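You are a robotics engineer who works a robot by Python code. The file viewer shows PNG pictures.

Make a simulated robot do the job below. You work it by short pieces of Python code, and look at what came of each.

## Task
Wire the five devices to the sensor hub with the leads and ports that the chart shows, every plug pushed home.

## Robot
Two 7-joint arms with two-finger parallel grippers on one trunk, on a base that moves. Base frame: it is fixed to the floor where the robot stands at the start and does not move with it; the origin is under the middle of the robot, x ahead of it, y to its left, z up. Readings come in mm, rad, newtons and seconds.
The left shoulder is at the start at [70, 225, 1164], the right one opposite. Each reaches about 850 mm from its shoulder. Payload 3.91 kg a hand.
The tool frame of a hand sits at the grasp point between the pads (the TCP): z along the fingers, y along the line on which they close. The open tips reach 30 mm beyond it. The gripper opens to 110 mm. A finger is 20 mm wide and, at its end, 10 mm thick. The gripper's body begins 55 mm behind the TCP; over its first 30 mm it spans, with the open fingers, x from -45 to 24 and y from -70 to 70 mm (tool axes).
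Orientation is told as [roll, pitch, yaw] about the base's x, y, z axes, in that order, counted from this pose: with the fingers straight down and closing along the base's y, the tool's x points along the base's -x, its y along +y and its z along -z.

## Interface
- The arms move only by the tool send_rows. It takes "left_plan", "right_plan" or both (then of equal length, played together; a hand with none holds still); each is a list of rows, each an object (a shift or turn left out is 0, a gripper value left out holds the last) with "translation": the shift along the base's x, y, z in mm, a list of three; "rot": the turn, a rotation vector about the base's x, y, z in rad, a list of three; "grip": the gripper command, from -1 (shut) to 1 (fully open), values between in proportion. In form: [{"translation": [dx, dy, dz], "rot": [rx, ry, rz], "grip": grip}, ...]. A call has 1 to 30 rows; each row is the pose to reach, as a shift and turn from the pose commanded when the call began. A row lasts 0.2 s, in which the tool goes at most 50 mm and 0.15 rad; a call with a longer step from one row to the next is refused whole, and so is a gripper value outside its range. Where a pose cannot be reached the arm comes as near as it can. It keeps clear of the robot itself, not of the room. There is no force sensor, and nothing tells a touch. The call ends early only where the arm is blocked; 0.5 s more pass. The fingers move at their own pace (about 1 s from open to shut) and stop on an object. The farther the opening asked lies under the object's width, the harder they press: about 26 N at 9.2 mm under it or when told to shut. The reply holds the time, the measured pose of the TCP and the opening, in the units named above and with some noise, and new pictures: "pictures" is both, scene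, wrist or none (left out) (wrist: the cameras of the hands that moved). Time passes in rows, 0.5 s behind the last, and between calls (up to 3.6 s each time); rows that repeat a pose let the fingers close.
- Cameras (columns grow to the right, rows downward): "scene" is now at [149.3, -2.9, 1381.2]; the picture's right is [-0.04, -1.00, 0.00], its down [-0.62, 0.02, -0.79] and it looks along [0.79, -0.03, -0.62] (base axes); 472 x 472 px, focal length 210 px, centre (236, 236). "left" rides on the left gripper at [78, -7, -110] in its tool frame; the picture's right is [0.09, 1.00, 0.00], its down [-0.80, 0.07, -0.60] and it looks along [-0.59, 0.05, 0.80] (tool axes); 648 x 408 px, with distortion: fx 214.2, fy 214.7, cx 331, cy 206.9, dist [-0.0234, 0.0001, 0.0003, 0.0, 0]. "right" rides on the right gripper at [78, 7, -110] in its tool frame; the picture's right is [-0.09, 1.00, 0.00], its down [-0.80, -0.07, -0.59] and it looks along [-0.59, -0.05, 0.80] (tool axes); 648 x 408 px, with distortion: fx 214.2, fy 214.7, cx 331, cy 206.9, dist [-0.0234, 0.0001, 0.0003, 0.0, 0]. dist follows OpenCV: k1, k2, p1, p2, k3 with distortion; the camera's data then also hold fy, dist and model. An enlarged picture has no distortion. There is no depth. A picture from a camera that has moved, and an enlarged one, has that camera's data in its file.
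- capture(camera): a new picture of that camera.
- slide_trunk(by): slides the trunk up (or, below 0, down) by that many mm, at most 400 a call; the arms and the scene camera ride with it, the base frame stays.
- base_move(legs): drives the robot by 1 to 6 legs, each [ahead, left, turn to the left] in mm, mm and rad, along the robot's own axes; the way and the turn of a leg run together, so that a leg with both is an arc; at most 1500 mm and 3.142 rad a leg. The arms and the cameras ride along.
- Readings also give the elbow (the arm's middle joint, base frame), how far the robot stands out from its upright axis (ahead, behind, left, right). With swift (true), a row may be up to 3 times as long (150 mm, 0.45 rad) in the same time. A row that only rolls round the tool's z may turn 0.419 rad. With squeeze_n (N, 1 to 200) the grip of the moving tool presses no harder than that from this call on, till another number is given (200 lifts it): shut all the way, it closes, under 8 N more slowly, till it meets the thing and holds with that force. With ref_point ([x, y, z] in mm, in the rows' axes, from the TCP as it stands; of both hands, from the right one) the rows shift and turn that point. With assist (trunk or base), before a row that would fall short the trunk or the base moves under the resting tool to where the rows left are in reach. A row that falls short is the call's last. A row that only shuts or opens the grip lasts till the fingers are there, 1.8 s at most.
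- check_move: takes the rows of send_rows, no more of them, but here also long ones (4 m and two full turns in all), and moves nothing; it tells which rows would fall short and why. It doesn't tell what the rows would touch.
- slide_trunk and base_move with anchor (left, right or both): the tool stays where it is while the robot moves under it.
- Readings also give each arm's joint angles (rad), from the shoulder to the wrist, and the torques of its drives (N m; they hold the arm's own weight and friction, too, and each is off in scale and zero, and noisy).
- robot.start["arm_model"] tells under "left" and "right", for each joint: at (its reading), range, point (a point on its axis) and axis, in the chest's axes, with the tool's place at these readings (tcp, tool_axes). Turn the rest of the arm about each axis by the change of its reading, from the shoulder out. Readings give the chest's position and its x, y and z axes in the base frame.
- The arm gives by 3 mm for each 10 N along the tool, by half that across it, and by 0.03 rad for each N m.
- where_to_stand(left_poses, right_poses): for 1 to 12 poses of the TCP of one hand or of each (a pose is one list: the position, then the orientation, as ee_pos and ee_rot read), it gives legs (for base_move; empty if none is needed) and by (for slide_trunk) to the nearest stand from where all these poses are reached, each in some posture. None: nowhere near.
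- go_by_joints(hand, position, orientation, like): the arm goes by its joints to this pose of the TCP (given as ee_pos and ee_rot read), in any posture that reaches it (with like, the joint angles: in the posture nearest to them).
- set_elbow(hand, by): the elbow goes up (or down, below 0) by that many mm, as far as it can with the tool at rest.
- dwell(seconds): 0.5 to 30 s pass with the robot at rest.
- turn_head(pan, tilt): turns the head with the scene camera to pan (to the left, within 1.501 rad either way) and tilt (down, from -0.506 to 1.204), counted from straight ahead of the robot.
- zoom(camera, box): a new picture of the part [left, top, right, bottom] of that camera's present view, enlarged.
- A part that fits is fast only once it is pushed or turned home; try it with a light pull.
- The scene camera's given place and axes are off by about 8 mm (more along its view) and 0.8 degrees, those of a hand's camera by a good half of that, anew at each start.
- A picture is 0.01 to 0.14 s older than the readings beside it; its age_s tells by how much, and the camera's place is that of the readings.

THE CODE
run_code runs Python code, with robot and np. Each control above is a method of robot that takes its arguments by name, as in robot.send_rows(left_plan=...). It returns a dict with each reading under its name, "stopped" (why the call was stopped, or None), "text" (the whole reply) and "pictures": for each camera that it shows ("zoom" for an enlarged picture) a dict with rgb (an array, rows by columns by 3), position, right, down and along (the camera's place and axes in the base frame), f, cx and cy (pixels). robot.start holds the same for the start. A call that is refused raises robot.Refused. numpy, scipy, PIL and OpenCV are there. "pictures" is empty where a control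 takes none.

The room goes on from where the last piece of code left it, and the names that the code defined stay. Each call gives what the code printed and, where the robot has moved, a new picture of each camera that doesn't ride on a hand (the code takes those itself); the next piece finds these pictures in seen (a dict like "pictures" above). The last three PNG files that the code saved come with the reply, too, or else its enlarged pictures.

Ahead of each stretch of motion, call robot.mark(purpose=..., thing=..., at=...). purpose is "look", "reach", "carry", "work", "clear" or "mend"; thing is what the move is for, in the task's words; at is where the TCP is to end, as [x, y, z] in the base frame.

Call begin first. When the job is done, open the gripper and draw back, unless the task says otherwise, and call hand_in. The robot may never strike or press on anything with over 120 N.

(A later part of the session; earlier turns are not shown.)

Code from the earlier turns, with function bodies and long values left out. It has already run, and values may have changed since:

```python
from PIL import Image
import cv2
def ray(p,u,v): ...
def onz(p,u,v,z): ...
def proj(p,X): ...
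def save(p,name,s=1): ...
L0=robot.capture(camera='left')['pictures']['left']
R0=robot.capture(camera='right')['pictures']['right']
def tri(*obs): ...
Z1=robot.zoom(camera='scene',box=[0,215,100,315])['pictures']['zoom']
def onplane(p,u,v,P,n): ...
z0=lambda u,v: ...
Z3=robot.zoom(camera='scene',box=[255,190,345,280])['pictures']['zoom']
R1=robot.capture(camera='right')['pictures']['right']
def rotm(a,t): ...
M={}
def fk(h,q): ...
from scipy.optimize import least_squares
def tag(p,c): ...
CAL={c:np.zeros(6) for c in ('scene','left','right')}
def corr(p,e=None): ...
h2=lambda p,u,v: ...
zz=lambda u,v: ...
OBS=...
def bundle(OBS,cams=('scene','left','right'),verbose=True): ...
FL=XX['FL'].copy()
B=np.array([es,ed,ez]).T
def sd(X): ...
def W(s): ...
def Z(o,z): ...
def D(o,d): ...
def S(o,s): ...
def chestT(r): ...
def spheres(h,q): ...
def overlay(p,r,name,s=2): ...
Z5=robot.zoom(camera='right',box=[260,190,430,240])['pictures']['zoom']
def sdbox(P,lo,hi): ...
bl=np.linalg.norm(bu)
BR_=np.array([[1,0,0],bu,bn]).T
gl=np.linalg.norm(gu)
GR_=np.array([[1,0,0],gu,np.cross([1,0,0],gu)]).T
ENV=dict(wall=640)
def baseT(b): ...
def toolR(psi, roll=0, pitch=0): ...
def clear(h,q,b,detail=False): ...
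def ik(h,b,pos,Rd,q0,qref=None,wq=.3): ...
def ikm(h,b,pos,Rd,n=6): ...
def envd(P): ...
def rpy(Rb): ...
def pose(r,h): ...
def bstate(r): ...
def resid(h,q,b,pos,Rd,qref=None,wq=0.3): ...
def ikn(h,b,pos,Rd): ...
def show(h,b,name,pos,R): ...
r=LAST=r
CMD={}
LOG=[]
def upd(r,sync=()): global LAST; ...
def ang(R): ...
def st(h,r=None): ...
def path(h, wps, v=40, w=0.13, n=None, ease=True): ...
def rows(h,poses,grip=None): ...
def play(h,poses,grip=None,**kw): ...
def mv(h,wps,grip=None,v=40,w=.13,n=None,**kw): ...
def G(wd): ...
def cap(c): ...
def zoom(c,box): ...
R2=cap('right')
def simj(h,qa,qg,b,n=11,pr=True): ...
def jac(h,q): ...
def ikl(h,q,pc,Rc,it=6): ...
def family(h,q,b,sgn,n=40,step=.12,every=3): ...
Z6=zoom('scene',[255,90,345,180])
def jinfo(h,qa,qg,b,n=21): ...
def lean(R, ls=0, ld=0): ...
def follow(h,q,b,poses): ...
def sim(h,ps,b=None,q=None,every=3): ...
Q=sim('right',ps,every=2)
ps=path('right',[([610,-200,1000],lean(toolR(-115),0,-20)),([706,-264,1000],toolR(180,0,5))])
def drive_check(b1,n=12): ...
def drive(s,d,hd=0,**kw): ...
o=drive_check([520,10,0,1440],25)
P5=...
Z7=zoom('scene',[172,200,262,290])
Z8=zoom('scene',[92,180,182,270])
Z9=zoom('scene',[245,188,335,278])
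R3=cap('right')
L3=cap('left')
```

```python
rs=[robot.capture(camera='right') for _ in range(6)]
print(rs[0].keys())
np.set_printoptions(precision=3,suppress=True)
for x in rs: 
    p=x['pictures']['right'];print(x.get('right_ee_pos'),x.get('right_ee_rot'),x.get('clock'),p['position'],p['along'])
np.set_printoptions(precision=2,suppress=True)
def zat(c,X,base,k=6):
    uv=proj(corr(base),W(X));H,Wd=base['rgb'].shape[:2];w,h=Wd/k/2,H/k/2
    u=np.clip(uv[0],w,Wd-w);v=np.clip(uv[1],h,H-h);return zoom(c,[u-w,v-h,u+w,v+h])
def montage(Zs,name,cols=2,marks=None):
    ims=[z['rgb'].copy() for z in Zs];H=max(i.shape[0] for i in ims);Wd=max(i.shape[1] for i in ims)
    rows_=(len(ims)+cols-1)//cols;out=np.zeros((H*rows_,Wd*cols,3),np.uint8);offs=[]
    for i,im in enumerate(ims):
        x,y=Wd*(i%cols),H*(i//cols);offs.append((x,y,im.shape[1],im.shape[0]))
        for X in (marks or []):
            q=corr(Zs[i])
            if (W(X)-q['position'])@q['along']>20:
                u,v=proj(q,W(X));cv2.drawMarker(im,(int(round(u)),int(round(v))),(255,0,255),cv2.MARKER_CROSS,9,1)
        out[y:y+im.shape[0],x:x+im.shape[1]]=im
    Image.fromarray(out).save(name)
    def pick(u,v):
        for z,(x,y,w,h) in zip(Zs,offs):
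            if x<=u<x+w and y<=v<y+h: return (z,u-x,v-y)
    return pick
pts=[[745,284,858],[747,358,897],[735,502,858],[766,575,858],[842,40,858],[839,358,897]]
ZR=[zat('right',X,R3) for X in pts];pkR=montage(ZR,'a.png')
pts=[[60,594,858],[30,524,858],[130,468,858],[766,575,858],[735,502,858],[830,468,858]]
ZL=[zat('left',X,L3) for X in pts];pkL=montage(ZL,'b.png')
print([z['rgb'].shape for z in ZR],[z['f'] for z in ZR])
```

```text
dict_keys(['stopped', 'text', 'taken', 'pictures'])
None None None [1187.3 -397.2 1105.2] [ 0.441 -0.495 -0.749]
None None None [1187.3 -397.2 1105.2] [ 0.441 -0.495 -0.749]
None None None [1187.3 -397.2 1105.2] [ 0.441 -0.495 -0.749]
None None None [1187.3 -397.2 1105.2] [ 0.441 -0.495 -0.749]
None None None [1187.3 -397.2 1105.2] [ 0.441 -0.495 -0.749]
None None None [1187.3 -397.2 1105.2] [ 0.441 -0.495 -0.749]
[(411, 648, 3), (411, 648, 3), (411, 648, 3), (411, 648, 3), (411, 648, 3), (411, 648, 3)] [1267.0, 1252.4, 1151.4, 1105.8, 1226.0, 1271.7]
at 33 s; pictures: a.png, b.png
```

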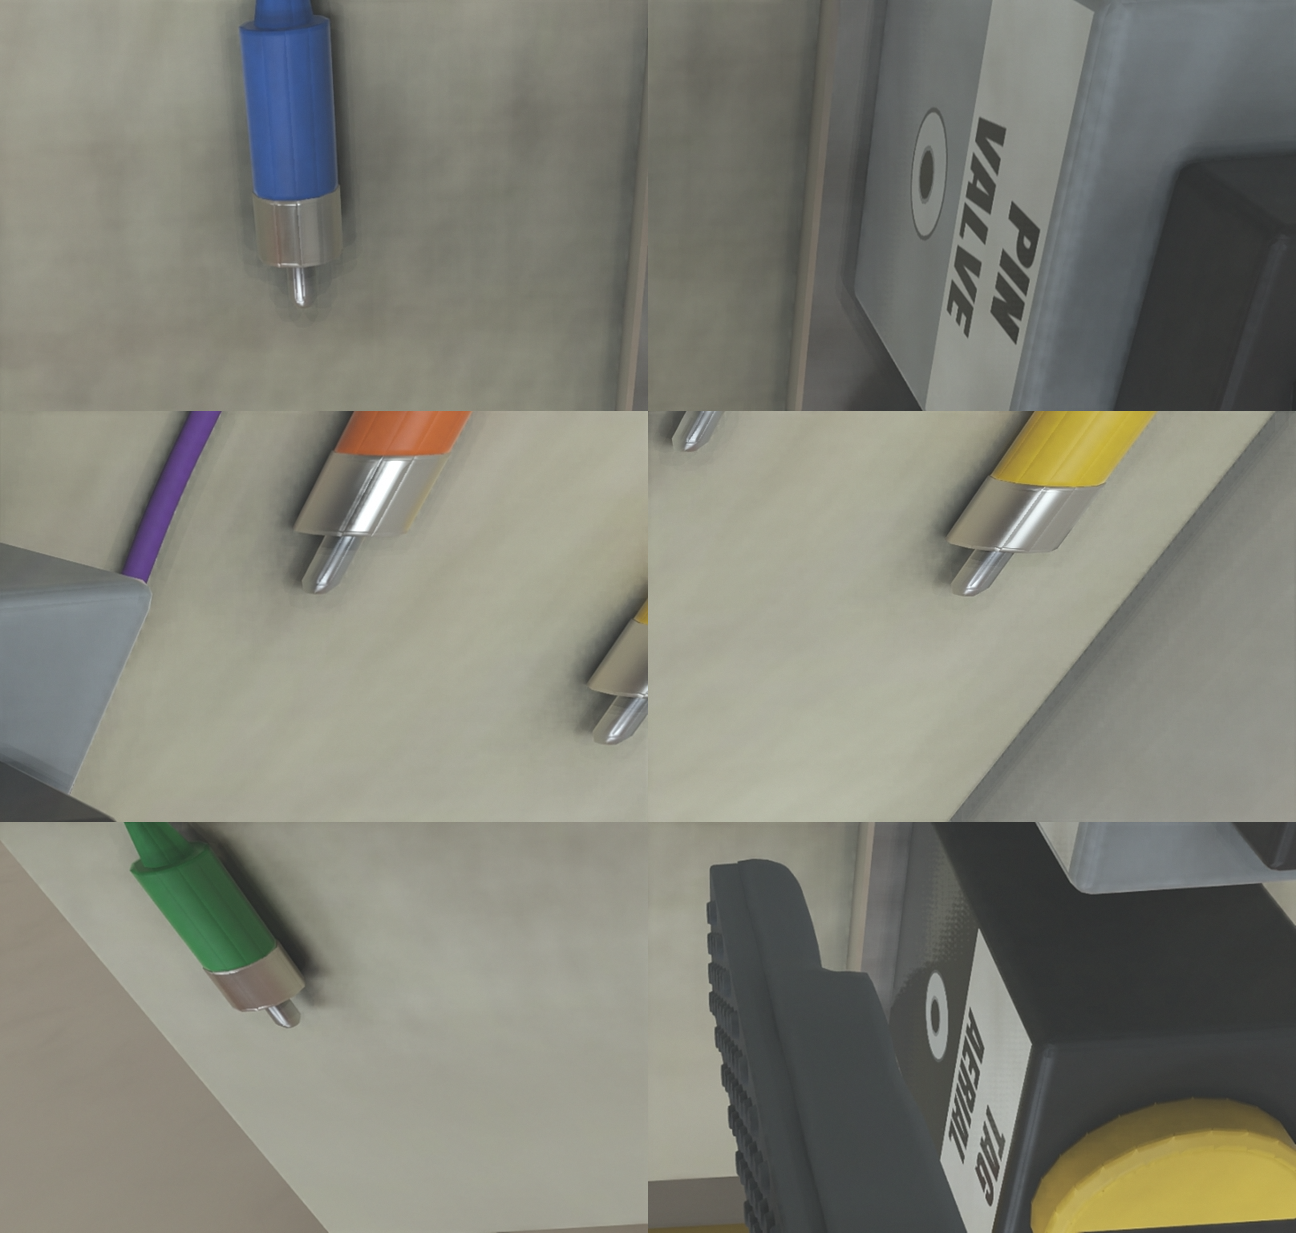

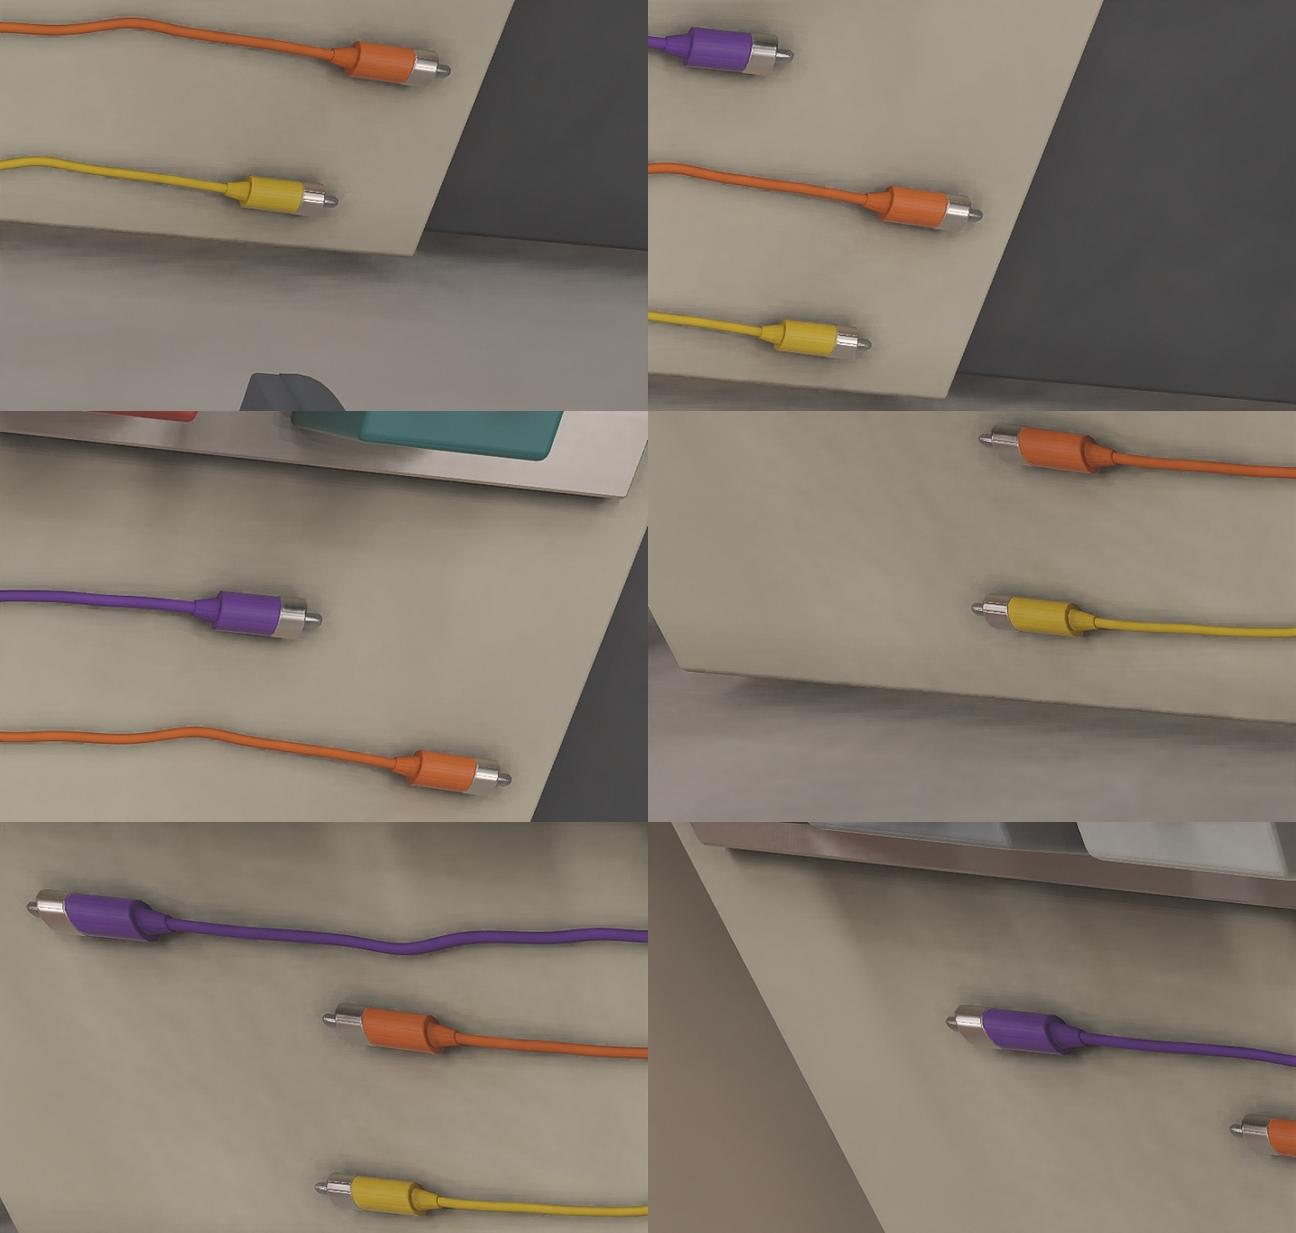

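```python
np.set_printoptions(precision=3,suppress=True)
for p,rr,h in [(R0,robot.start,'right'),(R2,R2['r'],'right'),(R3,LAST,'right'),(L0,robot.start,'left'),(L3,LAST,'left')]:
    t,R=pose(rr,h);print(h,R.T@(sd(p['position'])-t),R.T@B.T@p['right'],R.T@B.T@p['along'])
np.set_printoptions(precision=2,suppress=True)
def m89(u,v): return (Z8,(u+.5)/1.6-.5,(v+.5)/1.6-.5) if u<755 else (Z9,(u-755+.5)/1.6-.5,(v+.5)/1.6-.5)
O2={k:v for k,v in OBS.items() if k in('ctl','ctr','cbr','ffl','ffr','gusR','fence','paper')}
O2['ctr']=O2['ctr']+[m89(911,581)]
O2.update({
'bR':[pkR(299,295),m89(1241,703),h2(Z3,558,627),h2(Z6,472,631)],
'oR':[pkR(319,580),pkL(985,439),m89(1120,242),h2(Z3,353,338),h2(Z6,348,265)],
'yR':[pkR(968,584),pkL(978,608),m89(1168,108),h2(Z3,383,262),h2(Z6,396,155)],
'pR':[pkL(952,1022),m89(1357,302)],
'yL':[pkL(333,201),m89(247,146)],'oL':[pkL(445,70),m89(156,263)],'pL':[pkL(316,619),m89(357,371),h2(Z1,237,590)],
'BL':[pkL(414,255),m89(160,110)],'BR':[pkL(683,670),m89(1481,40),h2(Z6,716,104),h2(Z3,682,235)],
'PV':[pkR(926,174),h2(Z3,478,435),h2(Z6,435,427)],'TA':[pkR(935,1016),h2(Z3,707,434),h2(Z6,649,424)],
'VS':[m89(986,515),h2(Z3,250,436),h2(Z6,220,429)],'LB':[m89(263,584),h2(Z1,507,512)],'GS':[m89(550,584),h2(Z1,740,280)],
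'scL':[m89(91,551),h2(Z1,239,842),(L3,781/1.7,(797-694)/1.7)],
})
def bundle(OBS,cams=('scene','left','right'),verbose=True,floor={'scene':.0012,'left':.001,'right':.001},cons=None):
    names=list(OBS); X0=[tri(*[(corr(p),u,v) for p,u,v in OBS[n]])[0] for n in names]
    sg={'scene':np.array([5,5,8,.008,.008,.008]),'left':np.array([3,3,4,.005,.005,.005]),'right':np.array([3,3,4,.005,.005,.005])}
    def f(x):
        E={c:x[6*i:6*i+6]*sg[c] for i,c in enumerate(cams)};res=list(x[:6*len(cams)]);X=x[6*len(cams):].reshape(-1,3);cache={}
        for n,Xi in zip(names,X):
            for p,u,v in OBS[n]:
                if id(p) not in cache: cache[id(p)]=corr(p,E.get(p['cam']))
                q=cache[id(p)];e=(proj(q,Xi)-[u,v])/p['f'];dist=np.linalg.norm(Xi-q['position'])
                res+=list(e/np.sqrt((0.8/p['f'])**2+floor[p['cam']]**2+(.3/dist)**2))
        if cons: res+=list(cons({n:sd(Xi) for n,Xi in zip(names,X)}))
        return np.array(res)
    s=least_squares(f,np.r_[np.concatenate([CAL[c]/sg[c] for c in cams]),np.ravel(X0)],loss='soft_l1',max_nfev=25)
    for i,c in enumerate(cams): CAL[c]=s.x[6*i:6*i+6]*sg[c]
    X=s.x[6*len(cams):].reshape(-1,3)
    if verbose:
        for n,Xi in zip(names,X): print(n,sd(Xi).round(1),[round(float(np.linalg.norm(proj(corr(p),Xi)-[u,v])*1000/p['f']),1) for p,u,v in OBS[n]])
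        for c in cams: print(c,CAL[c][:3],np.degrees(CAL[c][3:]))
    return {n:sd(x) for n,x in zip(names,X)}
def cons(X):
    z=np.array([X[n][2] for n in ('bR','oR','yR','pR','yL','oL','pL')]);zp=np.array([X[n][2] for n in ('PV','TA','VS','LB','GS')])
    return np.r_[(z-z.mean())/.3,(zp-zp.mean())/.3]
PT=bundle(O2,cons=cons)
for i,(u,v) in enumerate([(181,520),(301,520),(421,520),(541,520),(662,519),(783,519)]): print(i+1,Z(h2(Z7,u,v),PT['PV'][2]))
```

```text
right [  77.594    5.867 -110.706] [-0.088  0.996 -0.001] [-0.591 -0.051  0.805]
right [  78.321    7.662 -112.034] [-0.089  0.996  0.003] [-0.593 -0.055  0.803]
right [  78.481    8.378 -110.32 ] [-0.085  0.996  0.001] [-0.594 -0.051  0.803]
left [  77.82   -4.51 -109.94] [ 0.087  0.996 -0.002] [-0.591  0.053  0.805]
left [  78.668   -6.124 -111.125] [ 0.087  0.996 -0.003] [-0.593  0.054  0.803]
ctl [ 157.2  233.  1220.5] [2.3, 0.7, 1.4]
ctr [ 576.8  231.4 1220.2] [1.9, 2.5, 0.2]
cbr [577.   85.5 960.2] [0.6, 1.5]
ffl [157.6  89.9 854. ] [2.5, 3.3, 3.3, 3.9, 5.4]
ffr [577.6  88.9 853.5] [1.0, 2.4]
gusR [497.4  95.9 852.8] [0.7, 2.1]
fence [1007.2  606.8 1297. ] [0.9, 1.3]
paper [-377.7  218.7  813.3] [2.9, 2.5, 4.8, 3.9, 5.2]
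bR [760.9 278.4 863.4] [0.4, 1.6, 1.5, 1.1]
oR [730.3 494.7 863.5] [0.4, 0.7, 1.2, 1.0, 0.5]
yR [760.5 566.4 863.5] [0.2, 0.1, 1.0, 1.3, 0.3]
pR [837.4 463.1 863.5] [0.2, 0.5]
yL [ 57.8 588.2 863.4] [0.4, 0.9]
oL [ 27.2 524.7 863.4] [0.5, 1.1]
pL [132.5 467.8 863.5] [0.9, 1.2, 0.9]
BL [ -3.1 620.5 841.2] [0.7, 2.4]
BR [924.2 611.7 852.2] [0.6, 1.4, 0.9, 1.9]
PV [742.  347.8 905.7] [0.3, 1.2, 0.6]
TA [831.5 347.6 905.7] [0.3, 0.8, 0.4]
VS [651.5 347.8 905.7] [0.5, 1.5, 0.4]
LB [132.1 350.9 905.7] [0.9, 0.6]
GS [251.4 349.9 905.7] [0.6, 0.5]
scL [ 32.5 378.8 868.4] [0.9, 0.4, 1.9]
scene [ 2.97  1.07 10.95] [ 0.38 -0.18  0.04]
left [-1.92 -1.82 -2.85] [ 0.39 -0.12 -0.25]
right [-1.78  3.84  1.9 ] [-0.01  0.23 -0.2 ]
1 [362.09 348.82 905.7 ]
2 [401.9  348.55 905.7 ]
3 [441.7  348.28 905.7 ]
4 [481.49 348.01 905.7 ]
5 [521.6  348.09 905.7 ]
6 [561.71 347.82 905.7 ]
at 33 s; pictures: none, as the robot has not moved
```

```python
ZF=[zoom('right',[240,140,348,208]),zoom('right',[320,140,428,208]),zoom('left',[200,145,308,213]),zoom('left',[365,155,473,223])]
pkF=montage(ZF,'a.png')
```

```text
at 33 s; pictures: a.png
```

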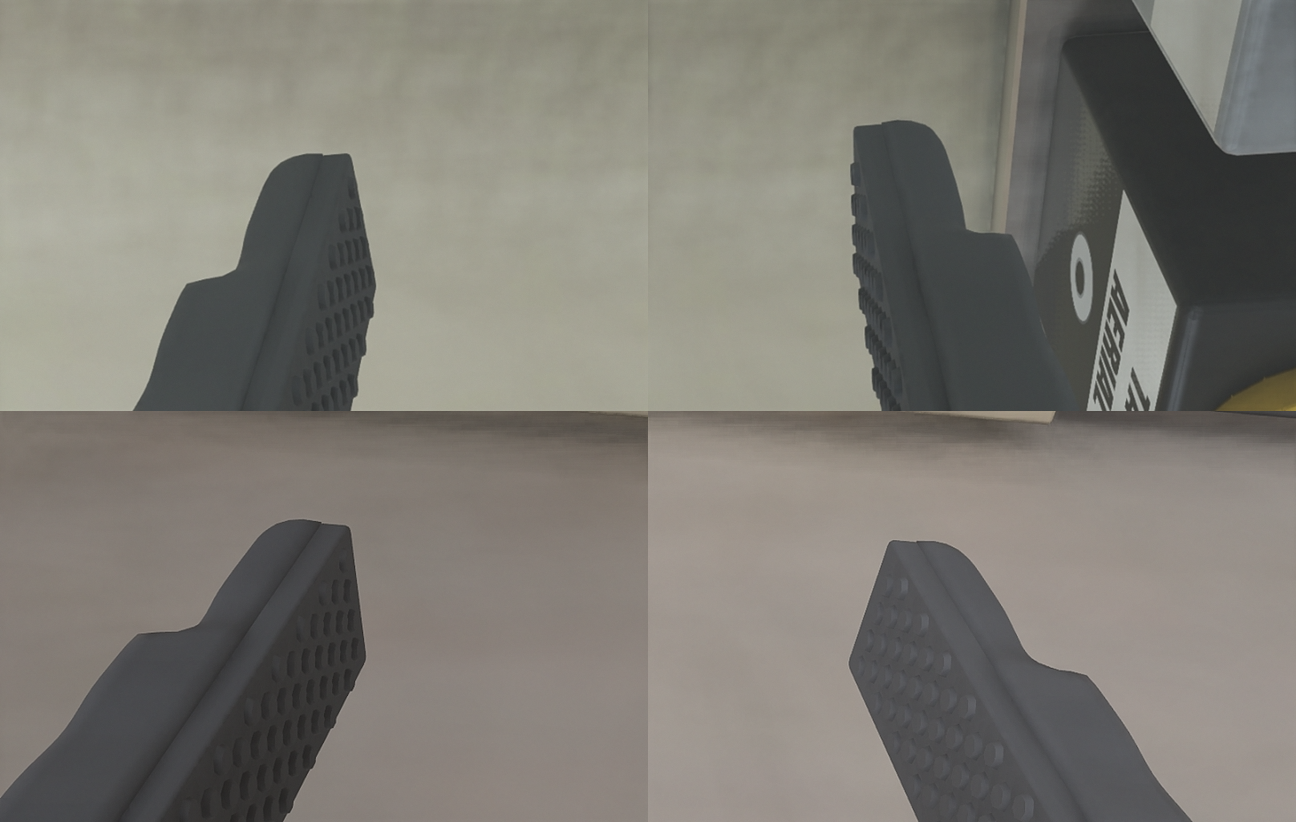

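```python
MOUNT={}
for h,sg in(('right',1),('left',-1)):
    rt=np.array([-.0872*sg,.9962,0]);al=np.array([-.592,-.0518*sg,.8043]);al/=np.linalg.norm(al);al-=rt*(al@rt);MOUNT[h]=(np.array([78,7.*sg,-110]),np.array([rt,np.cross(al,rt),al]).T)
def toolpose(p):
    # tool pose in the bench frame from a picture's nominal camera pose
    t,Rm=MOUNT[p['cam']];C=np.array([p['right'],p['down'],p['along']]).T;U,_,V=np.linalg.svd(C);R=B.T@U@V@Rm.T
    return sd(p['position'])-R@t,R
def tW(p,x): t,R=toolpose(p);return W(t+R@np.array(x,float))
FING=[(pkF(350,154),1,-1,40.3),(pkF(376,288),-1,-1,40.3),(pkF(855,127),1,1,40.3),(pkF(349,526),1,-1,110),(pkF(366,659),-1,-1,110),(pkF(891,541),1,1,110),(pkF(849,663),-1,1,110),
      (h2(Z5,1067,152),-1,1,110),(h2(R1,504,339),1,-1,110),(h2(R1,808,314),1,1,110),(h2(R1,518,381),-1,-1,110)]
for (p,u,v),sx,sy,wd in FING:
    o,d=ray(corr(p),u,v);t,R=toolpose(p);o=R.T@(sd(o)-t);d=R.T@B.T@d;print(p['cam'],sx,sy,wd,o+d*(29.5-o[2])/d[2])
FP=np.array([9.,.7,29.5])
def bundle(OBS,cams=('scene','left','right'),verbose=True,floor={'scene':.0012,'left':.0007,'right':.0007},cons=None):
    global FP
    names=list(OBS); X0=[tri(*[(corr(p),u,v) for p,u,v in OBS[n]])[0] for n in names];nc=6*len(cams)
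    sg={'scene':np.array([5,5,8,.008,.008,.008]),'left':np.array([3,3,4,.005,.005,.005]),'right':np.array([3,3,4,.005,.005,.005])}
    TP={id(p):toolpose(p) for (p,u,v),*_ in FING}
    def f(x):
        E={c:x[6*i:6*i+6]*sg[c] for i,c in enumerate(cams)};res=list(x[:nc]);fp=x[nc:nc+3];X=x[nc+3:].reshape(-1,3);cache={}
        res+=list((fp-[9.3,.6,29.7])/[1,.5,.4])
        def cq(p):
            if id(p) not in cache: cache[id(p)]=corr(p,E.get(p['cam']))
            return cache[id(p)]
        for (p,u,v),sx,sy,wd in FING:
            t,R=TP[id(p)];e=(proj(cq(p),W(t+R@[sx*fp[0],sy*(wd/2+fp[1]),fp[2]]))-[u,v])/p['f'];res+=list(e/np.hypot(.6/p['f'],.001))
        for n,Xi in zip(names,X):
            for p,u,v in OBS[n]:
                q=cq(p);e=(proj(q,Xi)-[u,v])/p['f'];dist=np.linalg.norm(Xi-q['position'])
                res+=list(e/np.sqrt((0.8/p['f'])**2+floor[p['cam']]**2+(.25/dist)**2))
        if cons: res+=list(cons({n:sd(Xi) for n,Xi in zip(names,X)}))
        return np.array(res)
    s=least_squares(f,np.r_[np.concatenate([CAL[c]/sg[c] for c in cams]),FP,np.ravel(X0)],loss='soft_l1',max_nfev=25)
    for i,c in enumerate(cams): CAL[c]=s.x[6*i:6*i+6]*sg[c]
    FP=s.x[nc:nc+3];X=s.x[nc+3:].reshape(-1,3)
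    if verbose:
        for n,Xi in zip(names,X): print(n,sd(Xi).round(1),[round(float(np.linalg.norm(proj(corr(p),Xi)-[u,v])*1000/p['f']),1) for p,u,v in OBS[n]])
        for c in cams: print(c,CAL[c][:3],np.degrees(CAL[c][3:]))
        print('FP',FP,[round(float(np.linalg.norm(proj(corr(p),tW(p,[sx*FP[0],sy*(wd/2+FP[1]),FP[2]]))-[u,v])*1000/p['f']),1) for (p,u,v),sx,sy,wd in FING])
    return {n:sd(x) for n,x in zip(names,X)}
PT=bundle(O2,cons=cons)
print(toolpose(R3)[0],CMD['right'][0])
```

```text
right 1 -1 40.3 [  9.33 -23.82  29.5 ]
right -1 -1 40.3 [ -9.39 -23.73  29.5 ]
right 1 1 40.3 [ 9.48 16.42 29.5 ]
left 1 -1 110 [ 11.97 -55.92  29.5 ]
left -1 -1 110 [ -6.51 -55.81  29.5 ]
left 1 1 110 [11.9  51.85 29.5 ]
left -1 1 110 [-6.32 51.66 29.5 ]
right -1 1 110 [-9.59 50.14 29.5 ]
right 1 -1 110 [  9.05 -57.83  29.5 ]
right 1 1 110 [ 9.67 50.6  29.5 ]
right -1 -1 110 [ -8.85 -57.76  29.5 ]
ctl [ 154.9  233.3 1226. ] [2.2, 0.3, 1.2]
ctr [ 575.7  233.3 1225.3] [1.9, 1.4, 0.2]
cbr [575.4  86.1 965. ] [0.9, 1.8]
ffl [155.4  90.8 859.1] [3.7, 2.3, 1.3, 4.4, 0.9]
ffr [575.6  89.4 858.7] [0.7, 1.9]
gusR [495.5  96.3 858.2] [0.9, 2.4]
fence [1004.7  609.  1303.3] [0.0, 0.0]
paper [-378.6  219.6  819.6] [1.3, 1.4, 1.6, 4.5, 9.1]
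bR [758.2 282.2 869. ] [0.8, 2.5, 1.2, 2.1]
oR [727.9 496.7 869.2] [0.2, 0.5, 0.6, 0.5, 1.2]
yR [757.9 568.1 869.1] [0.4, 0.3, 0.6, 1.2, 1.2]
pR [834.4 465.  869.1] [0.2, 0.7]
yL [ 56.  589.9 869.1] [0.1, 0.2]
oL [ 25.6 526.3 869.1] [0.1, 0.4]
pL [131.  469.5 869.2] [0.7, 0.6, 1.6]
BL [  2.7 616.6 860.2] [0.1, 0.4]
BR [919.8 612.9 859.4] [0.3, 1.0, 0.8, 1.4]
PV [739.4 351.3 910.6] [0.2, 0.5, 1.0]
TA [828.6 351.1 910.6] [0.5, 2.0, 0.6]
VS [649.2 350.7 910.7] [0.5, 0.5, 1.0]
LB [130.9 352.8 910.7] [0.3, 0.6]
GS [250.2 352.1 910.7] [0.4, 0.8]
scL [ 31.4 380.2 874. ] [0.4, 0.5, 2.6]
scene [ 3.28 -1.27  8.45] [ 0.54 -0.36  0.  ]
left [-0.15  0.46 -6.34] [ 0.18 -0.11 -0.27]
right [ 2.08  3.59 -2.97] [-0.23  0.17 -0.17]
FP [ 9.62  0.57 29.65] [0.0, 0.5, 0.8, 0.5, 0.3, 0.7, 1.4, 2.1, 1.8, 3.1, 3.0]
[ 763.97  281.62 1002.57] [ 764.26  280.17 1002.1 ]
at 33 s; pictures: none, as the robot has not moved
```

```python
zp=869.1
print('plug',[Z(pkR(u,v),zp) for u,v in [(241,31),(330,24),(253,197),(339,191),(258,258),(343,253),(300,307),(287,290),(311,289)]])
for i,(u,v) in enumerate([(181,520),(301,520),(421,520),(541,520),(662,519),(783,519)]): print(i+1,Z(h2(Z7,u,v),910.7))
print('hub top',D(h2(Z7,80,472),351.7),D(h2(Z7,866,473),351.3),'PV top',D(pkR(1100,15),351.3),'TA top',D(pkR(1040,1047),351.1),'LB top',D(m89(118,543),352.8),'GS top',D(m89(426,543),352))
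zt=D(h2(Z7,80,472),351.7)[2];print('hub back',Z(h2(Z7,92,336),zt))
zt=D(m89(118,543),352.8)[2];print('LB back',Z(m89(143,428),zt),Z(m89(303,428),zt))
t=lambda *o:(lambda X:(sd(X[0]),X[1]))(tri(*[(corr(p),u,v) for p,u,v in o]))
print('PV cap button',t(m89(1255,385),h2(Z6,482,207),(R3,817/1.7,241/1.7)))
print('PV cap corner',t(m89(1204,421),h2(Z6,436,240)),'VS nip',t(m89(1011,394),h2(Z6,246,232),h2(Z3,258,247)))
print('GS cap',t(m89(432,493),h2(Z1,583,166)))
print('rail front',Z(pkR(800,380),874),Z(pkR(830,10),874))
print('ring',D(pkR(933,107),351.3),D(pkR(922,240),351.3),'hole',D(pkR(929,146),351.3),D(pkR(923,201),351.3))
print('green R',Z(pkR(287,1016),zp),Z(pkR(170,862),zp))
```

```text
plug [array([715.99, 276.54, 869.1 ]), array([716.12, 291.02, 869.1 ]), array([740.93, 275.78, 869.1 ]), array([741.12, 290.89, 869.1 ]), array([751.15, 275.57, 869.1 ]), array([751.48, 290.96, 869.1 ]), array([760.36, 282.42, 869.1 ]), array([757.14, 280.29, 869.1 ]), array([757.3, 284.7, 869.1])]
1 [360.4  351.44 910.7 ]
2 [400.19 351.21 910.7 ]
3 [439.96 350.97 910.7 ]
4 [479.7  350.74 910.7 ]
5 [519.75 350.85 910.7 ]
6 [559.78 350.62 910.7 ]
hub top [339.11 351.7  958.68] [583.88 351.3  954.65] PV top [709.38 351.3  961.28] TA top [795.9  351.1  962.68] LB top [100.5  352.8  962.41] GS top [220.27 352.   962.63]
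hub back [338.6  397.56 958.68]
LB back [ 99.62 401.21 962.41] [163.44 400.8  962.41]
PV cap button (array([738.93, 375.01, 991.68]), [0.6, 0.1, 0.5])
PV cap corner (array([720.02, 361.8 , 988.19]), [0.1, 0.1]) VS nip (array([649.15, 375.78, 981.77]), [0.5, 0.6, 0.1])
GS cap (array([228.65, 364.44, 979.58]), [1.9, 1.9])
rail front [787.51 343.67 874.  ] [724.12 343.1  874.  ]
ring [730.57 351.3  909.49] [748.04 351.3  913.46] hole [735.63 351.3  910.24] [743.08 351.3  911.17]
green R [831.57  45.2  869.1 ] [790.54  44.79 869.1 ]
at 33 s; pictures: none, as the robot has not moved
```

```python
def intool(o,axis,val):
    p,u,v=o;oo,d=ray(corr(p),u,v);t,R=toolpose(p);oo=R.T@(sd(oo)-t);d=R.T@B.T@d;return oo+d*(val-oo[axis])/d[axis]
f17=lambda u,v:(R3,u/1.7,v/1.7)
print([intool(f17(*x),2,-55) for x in [(305,405),(793,375)]],[intool(f17(*x),0,22) for x in [(256,471),(845,441),(255,485),(845,458),(160,620),(945,610)]])
def spheres(h,q):
    P,A,tcp,Rt,Ts=fk(h,q); sg=1 if h=='left' else -1
    L=[(P[0],62,'sh'),(P[1],62,'sh')]
    for t in (.3,.5,.7,.85): L.append((P[1]+(P[3]-P[1])*t,50,'ua'))
    L+= [(P[3]+A[3]*k,46,'el') for k in (-15,15)]
    for t in (.17,.34,.5,.66,.82): L.append((P[3]+(P[4]-P[3])*t,40,'fa'))
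    L+= [(P[4]+A[4]*k,44,'j5') for k in (-14,14)]
    L+= [((P[4]+P[5])/2,42,'w')]
    L+= [(P[5]+A[5]*k,40,'j6') for k in (-18,18)]
    L+= [(tcp+Rt@[0,0,-140],44,'fl')]
    for y in (-42,0,42): L+=[(tcp+Rt@[0,y,-95],23,'body')]
    for y in (-52,-26,0,26,52):
        for x in (-14,14): L+=[(tcp+Rt@[x,y,-65],10,'body')]
    for y in (-20,0,20): L+=[(tcp+Rt@[-35,y,-65],10,'body')]
    L+=[(tcp+Rt@[86,-7*sg,-120],24,'cam')]
    L+=[(tcp+Rt@[60,-7*sg,-140],16,'cam')]
    return np.array([l[0] for l in L]),np.array([l[1] for l in L],float),[l[2] for l in L]
def envd(P):
    o={}
    o['chart']=sdbox((P-[0,86,964])@BR_,[154,0,-6],[577,bl,0])
    Q=(P-[0,257,860])@GR_
    o['gus']=np.minimum(sdbox(Q,[232,0,0],[238,gl,70]),sdbox(Q,[493,0,0],[499,gl,70]))
    o['dev']=np.min([sdbox(P,[99,352,860],[164,402,967]),sdbox(P,[218,352,860],[283,402,963]),sdbox(P,[227,359,860],[274,395,981]),sdbox(P,[337,351,860],[584,399,958]),sdbox(P,[616,351,860],[862,401,963]),sdbox(P,[642,369,860],[656,383,985]),sdbox(P,[719,361,860],[759,391,993]),sdbox(P,[805,353,860],[852,399,974])],0)
    o['bench']=sdbox(P,[-1500,0,825],[922,615,861])
    o['fence']=sdbox(P,[985,-900,0],[1030,620,1305])
    o['wall']=ENV['wall']-P[:,1]
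    return o
ZP=869.1; ZB=861.4
def grasp_pose(c,psi,roll=0,pitch=0,e=5.5):
    # c: point on the plug axis between the pads; e: how far the fingertips pass it
    R=toolR(psi,roll,pitch);return np.array(c,float)-R[:,2]*(30-e),R
gp,gR=grasp_pose([728.5,283.3,ZP],180,0,12,4.5);print(gp)
ps=path('right',[(gp+[8,0,70],gR),(gp+[0,0,32],gR)],v=30)
Q=sim('right',ps,every=2);print(robot.check_move(right_plan=rows('right',ps))['text'])
play('right',ps,grip=G(34));st('right')
R4=cap('right');print(toolpose(R4)[0],CMD['right'][0],ang(toolpose(R4)[1]))
ZR4=[zat('right',[740,283,ZP],R4,4),zat('right',[739.4,351.3,910.6],R4),zat('right',[727.9,496.7,ZP],R4),R4];pkR4=montage(ZR4,'a.png',marks=[PT['bR'],PT['PV'],PT['TA']])
```

```text
[array([ 22.2 , -55.45, -55.  ]), array([ 22.12,  54.45, -55.  ])] [array([ 22.  , -55.22, -72.75]), array([ 22.  ,  54.77, -72.95]), array([ 22.  , -53.19, -75.91]), array([ 22.  ,  52.66, -76.44]), array([ 22.  , -52.61, -97.65]), array([ 22.  ,  51.52, -99.02])]
[723.2  283.3  894.04]
1 [-0.52  0.13 -0.02  2.15 -0.69 -1.66  2.34] el [ 788.  -56. 1172.] {'dev': (45, 'body')}
3 [-0.42  0.33 -0.25  2.   -0.66 -1.59  2.59] el [ 841.  -24. 1170.] {'dev': (17, 'body')}
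4 [-0.4   0.35 -0.28  1.97 -0.65 -1.56  2.61] el [ 848.  -18. 1171.] {'dev': (16, 'body')}
every row is in reach
EXTRA ["right joints allow a turn about the tool's z of: [1.92, -6.109]"]
right tcp [723.5 285.8 925.6] psi/lean s/lean d [-179.9  -12.     0.1] w 34.2 q [-0.41  0.36 -0.28  1.98 -0.61 -1.56  2.57] el [ 849.  -20. 1171.] b [ 524.7     5.69   -0.   1438.9 ] {'dev': (18, 'body')}
[724.39 284.93 926.01] [723.2  283.3  926.04] [-179.93  -11.91    0.28]
at 35 s; pictures: scene, a.png
```

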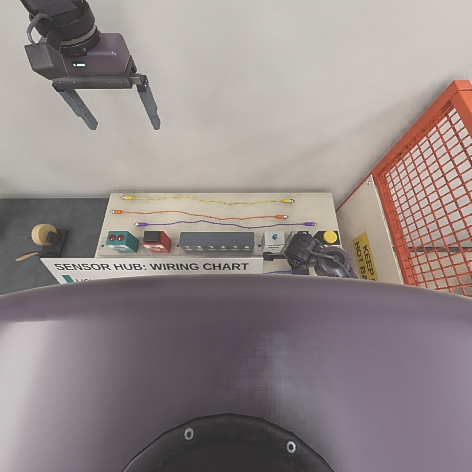

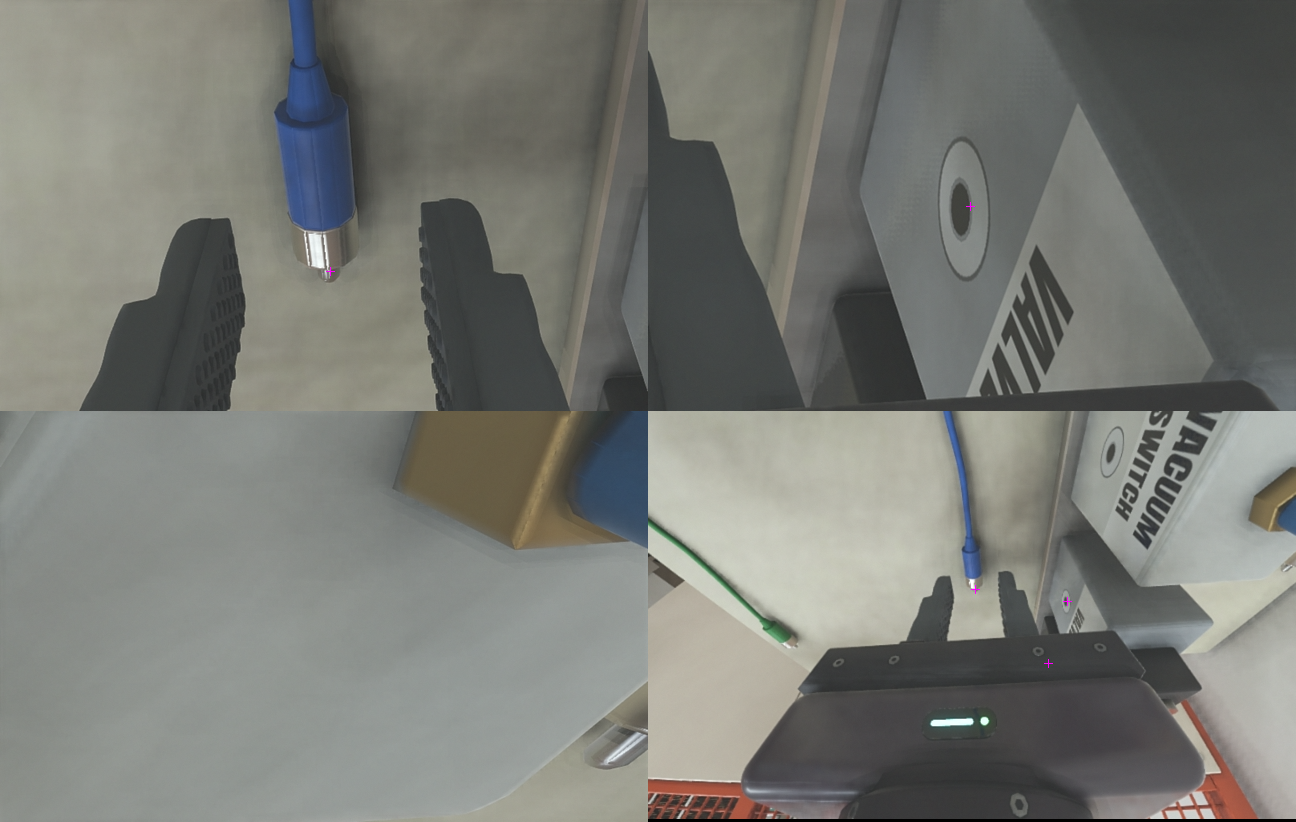

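```python
ZR4b=[zat('right',[649.2,350.7,910.6],R4),zat('right',[831.6,45,ZP],R4)];pkb=montage(ZR4b,'a.png',marks=[PT['VS'],[831.6,45.2,ZP]])
def ringfit(z,X,rad=9):
    # centre of the port's light ring: ellipse through the edge of the dark hole
    q=corr(z);u,v=proj(q,W(X));g=cv2.GaussianBlur(cv2.cvtColor(z['rgb'],cv2.COLOR_RGB2GRAY).astype(np.float32),(0,0),.8)
    def score(x):
        a=np.linspace(0,2*np.pi,72,endpoint=False)[:,None];c=np.array([x[0],X[1],x[1]])
        def ringv(r):
            uv=proj(q,(c+r*np.c_[np.cos(a),0*a,np.sin(a)])@B.T+FL).astype(np.float32)
            return cv2.remap(g,uv[:,0:1].copy(),uv[:,1:2].copy(),cv2.INTER_LINEAR,borderMode=cv2.BORDER_REPLICATE).ravel()
        return sum(ringv(r).mean() for r in (4.0,4.4,4.8,7.4,7.8,8.2))/6-sum(ringv(r).mean() for r in (2.2,2.6,3.0,8.8,9.1,9.4))/6
    best=max(((score([X[0]+i,X[2]+j]),X[0]+i,X[2]+j) for i in np.arange(-4,4.1,.5) for j in np.arange(-7,7.1,.5)))
    best=max(((score([best[1]+i,best[2]+j]),best[1]+i,best[2]+j) for i in np.arange(-.5,.51,.1) for j in np.arange(-.5,.51,.1)))
    c=np.array([best[1],X[1],best[2]]);return (z,*proj(q,W(c))),c,best[0]
for z,n in((ZR4[1],'PV'),(ZR4b[0],'VS'),(ZR[1],'PV')):
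    o,c,s_=ringfit(z,PT[n]);print(n,o[1:],c,s_)
```

```text
PV (np.float64(313.16505625878466), np.float64(208.61413247416522)) [741.88 351.3  908.55] 43.975273
VS (np.float64(303.6539829933657), np.float64(242.17168768478018)) [651.03 350.67 910.4 ] 41.64888
PV (np.float64(278.5056808054691), np.float64(174.73792514220577)) [739.38 351.3  911.05] 35.417267
at 35 s; pictures: a.png
```

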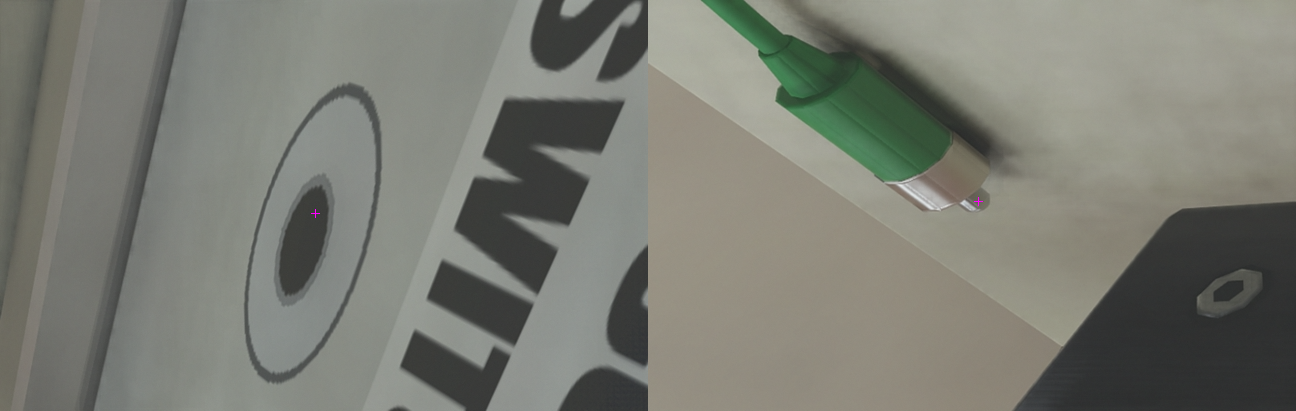

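```python
O2['PV'].append((ZR4[1],316,209));O2['VS'].append((ZR4b[0],313,233));O2['bR'].append(pkR4(329,273));O2['gR']=[pkR(287,1016),pkb(980,201)]
FING+=[(pkR4(229,219),1,-1,34.2),(pkR4(422,202),1,1,34.2)]
def cons(X):
    z=np.array([X[n][2] for n in ('bR','oR','yR','pR','yL','oL','pL','gR')]);zp=np.array([X[n][2] for n in ('PV','TA','VS','LB','GS')])
    return np.r_[(z-z.mean())/.3,(zp-zp.mean())/.3]
PT=bundle(O2,cons=cons)
print([Z(pkR4(u,v),PT['bR'][2]) for u,v in [(275,115),(348,107),(287,218),(356,212)]])
```

```text
ctl [ 155.2  233.2 1226.5] [1.8, 0.2, 1.0]
ctr [ 576.1  233.5 1225.6] [1.7, 1.5, 0.2]
cbr [575.7  86.  965.4] [0.8, 1.7]
ffl [155.3  90.7 860. ] [3.5, 1.8, 1.5, 5.0, 1.9]
ffr [575.9  89.4 859.1] [0.8, 2.0]
gusR [495.8  96.3 858.5] [0.9, 2.4]
fence [1005.   608.8 1303.4] [0.0, 0.0]
paper [-378.4  219.7  820.1] [0.8, 0.8, 2.2, 4.4, 9.8]
bR [758.4 282.1 869.5] [1.4, 2.2, 1.3, 2.1, 0.6]
oR [727.9 496.5 869.7] [0.1, 0.4, 0.8, 0.5, 1.1]
yR [758.  567.9 869.5] [0.5, 0.3, 0.9, 1.1, 1.1]
pR [834.4 464.8 869.6] [0.2, 0.8]
yL [ 56.1 590.1 869.6] [0.1, 0.2]
oL [ 25.7 526.5 869.6] [0.1, 0.3]
pL [131.1 469.7 869.6] [0.7, 0.5, 1.4]
BL [  3.  616.6 861. ] [0.1, 0.4]
BR [919.9 612.7 859.9] [0.3, 0.8, 0.7, 1.3]
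PV [739.3 350.9 911.1] [2.1, 0.6, 0.6, 1.8]
TA [828.8 351.1 911.1] [0.5, 2.1, 0.8]
VS [649.9 350.8 911.1] [0.4, 0.3, 1.4, 0.3]
LB [131.1 353.  911.2] [0.2, 0.4]
GS [250.4 352.3 911.2] [0.3, 0.7]
scL [ 31.4 380.4 874.3] [0.4, 0.6, 2.6]
gR [832.   44.8 869.6] [0.4, 0.3]
scene [ 3.91 -1.65  8.09] [ 0.53 -0.38  0.01]
left [-0.08  0.43 -6.76] [ 0.15 -0.14 -0.25]
right [ 2.11  3.   -3.64] [-0.47  0.17 -0.19]
FP [ 9.67  0.7  29.63] [0.3, 0.8, 0.9, 0.5, 0.4, 0.9, 1.3, 1.9, 2.0, 3.4, 3.1, 1.2, 1.6]
[array([715.96, 275.15, 869.52]), array([715.48, 289.84, 869.52]), array([741.55, 274.18, 869.52]), array([741.29, 289.62, 869.52])]
at 35 s; pictures: none, as the robot has not moved
```

```python
ZP=869.5
def sync(h):
    p=cap(h);CMD[h]=toolpose(p);return p
sync('right')
gp,gR=grasp_pose([728,282.2,ZP],180,0,12,4.5)
mv('right',[(gp,gR)],v=14,grip=G(30));
p=cap('right');print(toolpose(p)[0]-gp)
play('right',[(gp,gR)],grip=-1);st('right')
R5=cap('right');print(toolpose(R5)[0]-gp)
z=zat('right',[740,283,ZP],R5,4);montage([z,R5],'a.png')
```

```text
EXTRA ["right joints allow a turn about the tool's z of: [2.443, -6.283]"]
[ 0.04  0.85 -0.02]
EXTRA ["right joints allow a turn about the tool's z of: [2.443, -6.283]"]
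right tcp [722.6 283.  895.2] psi/lean s/lean d [180.  -12.   -0.1] w 13.7 q [-0.35  0.44 -0.4   1.89 -0.55 -1.47  2.64] el [ 870.   -3. 1176.] b [ 524.7     5.69   -0.   1438.9 ] {'dev': (10, 'body'), 'fence': (55, 'el')}
[0.98 2.06 0.99]
at 38 s; pictures: scene, a.png
```

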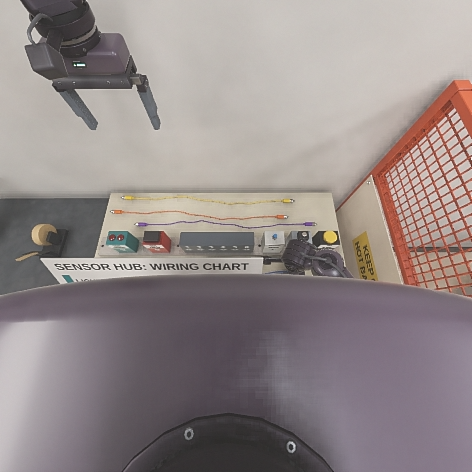

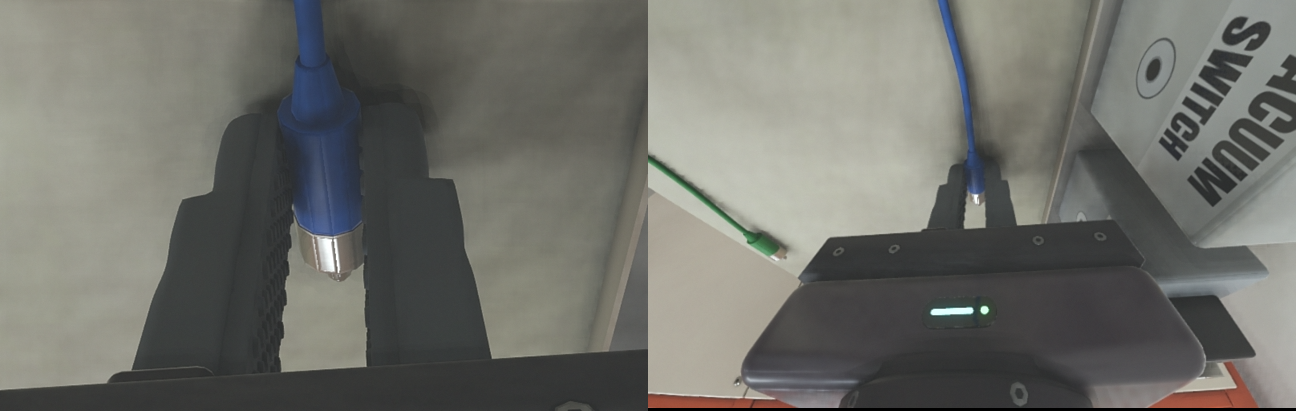

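```python
PORT={n:PT[n].copy() for n in ('LB','GS','VS','PV','TA')}
for i in range(6): PORT['H%d'%(i+1)]=np.array([360.5+39.9*i,351.8-.17*i,911.1])
HOLD={}
def sethold(h,pin,axis,tp=None):
    t,R=tp or CMD[h];HOLD[h]=(R.T@(np.array(pin,float)-t),R.T@np.array(axis,float))
def at_port(h,port,gap,R,off=(0,0,0)):
    # gap: pin tip to the port's face (negative: inside; -9 is home)
    return np.array(port)+[0,-2.2-gap,0]+np.array(off)-R@HOLD[h][0],R
sethold('right',[758.4,282.2,ZP],[1,0,0]);print(HOLD)
ZH0=zoom('right',[275,140,383,208])
Ri=toolR(-90,0,12);pp=at_port('right',PORT['PV'],10,Ri);print(pp[0])
ps=path('right',[(gp+[0,0,22],toolR(185,0,12)),([730,284,936],toolR(215,0,12)),([737,292,938],toolR(255,0,12)),pp],v=25,w=.125)
Q=sim('right',ps,every=2);print(robot.check_move(right_plan=rows('right',ps))['text'])
robot.mark(purpose='carry',thing='blue lead to the pin valve',at=list(W(pp[0])))
play('right',ps);st('right')
R6=cap('right');print(toolpose(R6)[0]-pp[0],ang(toolpose(R6)[1]))
ZH1=zoom('right',[275,140,383,208]);ZH2=zoom('right',[275,165,383,233])
pkH=montage([ZH0,ZH1,ZH2,R6],'a.png',marks=[PORT['PV'],pp[0]+Ri@HOLD['right'][0]])
```

```text
{'right': (array([-29.74,   0.  ,  31.82]), array([-0.98,  0.  ,  0.21]))}
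[739.32 302.99 936.07]
1 [-0.38  0.42 -0.34  1.95 -0.63 -1.51  2.55] el [ 865.  -11. 1175.] {'dev': (15, 'body')}
3 [-0.38  0.47 -0.34  2.   -0.72 -1.46  2.44] el [ 880.   -9. 1181.] {'dev': (21, 'body'), 'fence': (46, 'el')}
5 [-0.38  0.53 -0.34  2.04 -0.82 -1.41  2.33] el [ 897.   -6. 1189.] {'dev': (29, 'body'), 'fence': (30, 'el')}
7 [-0.34  0.64 -0.4   2.05 -0.88 -1.31  2.24] el [ 923.   10. 1202.] {'dev': (38, 'body'), 'fence': (5, 'el')}
9 [-0.27  0.77 -0.49  2.06 -0.88 -1.2   2.13] el [ 951.   32. 1220.] {'dev': (36, 'body'), 'fence': (-22, 'el')}
11 [-0.21  0.88 -0.58  2.07 -0.83 -1.09  1.96] el [ 973.   49. 1239.] {'dev': (36, 'body'), 'fence': (-42, 'el')}
13 [-0.14  0.93 -0.64  2.05 -0.82 -0.99  1.78] el [ 983.   63. 1250.] {'dev': (31, 'body'), 'fence': (-52, 'el')}
14 [-0.13  0.94 -0.65  2.05 -0.81 -0.98  1.75] el [ 985.   65. 1252.] {'dev': (30, 'body'), 'fence': (-53, 'el')}
every row is in reach
STOPPED stopped in row 10 (right hand): the arm was blocked; the commanded pose is now the measured one
EXTRA ["right joints allow a turn about the tool's z of: [3.142, -6.283]", 'stopped in row 10 (right hand): the arm was blocked; the commanded pose is now the measured one']
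OFF 16.68973306762373
right tcp [730.  289.2 935.9] psi/lean s/lean d [-128.1   -6.9   -9.5] w 13.8 q [-0.34  0.7  -0.43  2.07 -0.83 -1.26  2.18] el [ 935.   11. 1210.] b [ 524.7     5.69   -0.   1438.  ] {'dev': (40, 'body'), 'fence': (-7, 'el')}
Traceback (most recent call last):
  File "code37", line 16, in <module>
    play('right',ps);st('right')
    ~~~~^^^^^^^^^^^^
  File "code17", line 40, in play
    if r.get('stopped') or e>8: print('OFF',e);st(h);raise RuntimeError('move fell short')
                                                     ^^^^^^^^^^^^^^^^^^^^^^^^^^^^^^^^^^^^^
RuntimeError: move fell short
at 42 s; pictures: scene, 084_zoom.png
```

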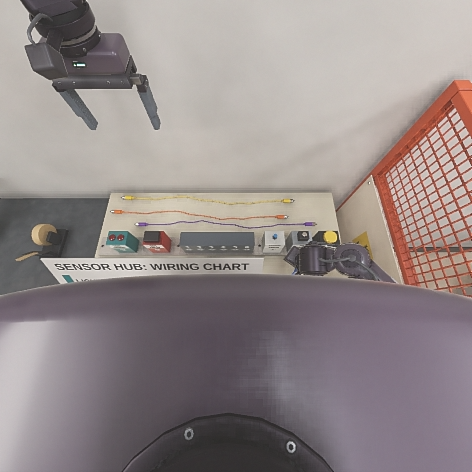

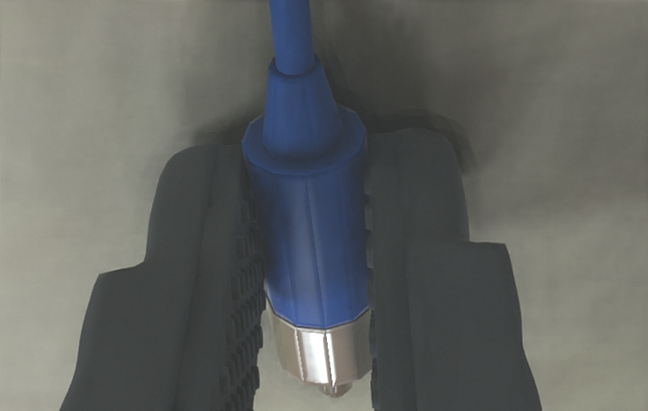

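```python
print(LAST['right_joint torques'],LOG[-2]['right_joint torques'])
CMD['right']=pose(LAST,'right')
b=bstate(LAST);F=family('right',np.array(LAST['right_joint angles']),b,-1,n=20,every=2)
Pn=cap('scene');d_=np.abs(Pn['rgb'].astype(int)-P5['rgb']).max(2)
Image.fromarray(np.hstack([Pn['rgb'],np.repeat(np.clip(d_*3,0,255).astype(np.uint8)[:,:,None],3,2)])).resize((1416,708)).save('a.png')
R6=cap('right');ZH1=zoom('right',[275,140,383,208]);montage([ZH0,ZH1,R6],'b.png')
```

```text
[3.99, 4.81, 3.12, 9.04, 0.4, -0.16, -0.08] [3.86, 1.46, 1.26, 8.2, 0.14, -0.01, -0.11]
[-0.38  0.67 -0.4   2.07 -0.77 -1.27  2.09] el [ 930.    4. 1208.]  {'chart': (79, 'cam'), 'dev': (40, 'body'), 'fence': (-2, 'el')}
[-0.44  0.63 -0.36  2.08 -0.63 -1.29  1.92] el [ 920.  -13. 1206.]  {'chart': (79, 'cam'), 'dev': (40, 'body'), 'fence': (7, 'el')}
[-0.48  0.59 -0.34  2.09 -0.48 -1.31  1.74] el [ 911.  -27. 1205.]  {'chart': (79, 'cam'), 'dev': (40, 'body'), 'fence': (16, 'el')}
[-0.52  0.55 -0.33  2.1  -0.32 -1.31  1.57] el [ 902.  -38. 1204.]  {'chart': (79, 'cam'), 'dev': (40, 'body'), 'fence': (25, 'el')}
[-0.55  0.52 -0.34  2.11 -0.16 -1.32  1.4 ] el [ 893.  -46. 1203.]  {'chart': (79, 'cam'), 'dev': (40, 'body'), 'fence': (33, 'el')}
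[-0.56  0.49 -0.35  2.11  0.01 -1.32  1.23] el [ 884.  -53. 1201.]  {'chart': (79, 'cam'), 'dev': (40, 'body'), 'fence': (42, 'el')}
[-0.57  0.45 -0.37  2.11  0.17 -1.32  1.06] el [ 875.  -58. 1199.]  {'chart': (79, 'cam'), 'dev': (40, 'body'), 'fence': (52, 'el')}
[-0.58  0.41 -0.39  2.1   0.33 -1.31  0.89] el [ 863.  -62. 1195.]  {'chart': (79, 'cam'), 'dev': (40, 'body'), 'fence': (63, 'el')}
[-0.58  0.37 -0.4   2.09  0.49 -1.3   0.71] el [ 850.  -65. 1191.]  {'chart': (79, 'cam'), 'dev': (40, 'body'), 'fence': (76, 'el')}
[-0.58  0.31 -0.41  2.08  0.64 -1.29  0.54] el [ 834.  -67. 1186.]  {'chart': (77, 'j5'), 'dev': (40, 'body')}
at 42 s; pictures: a.png, b.png
```

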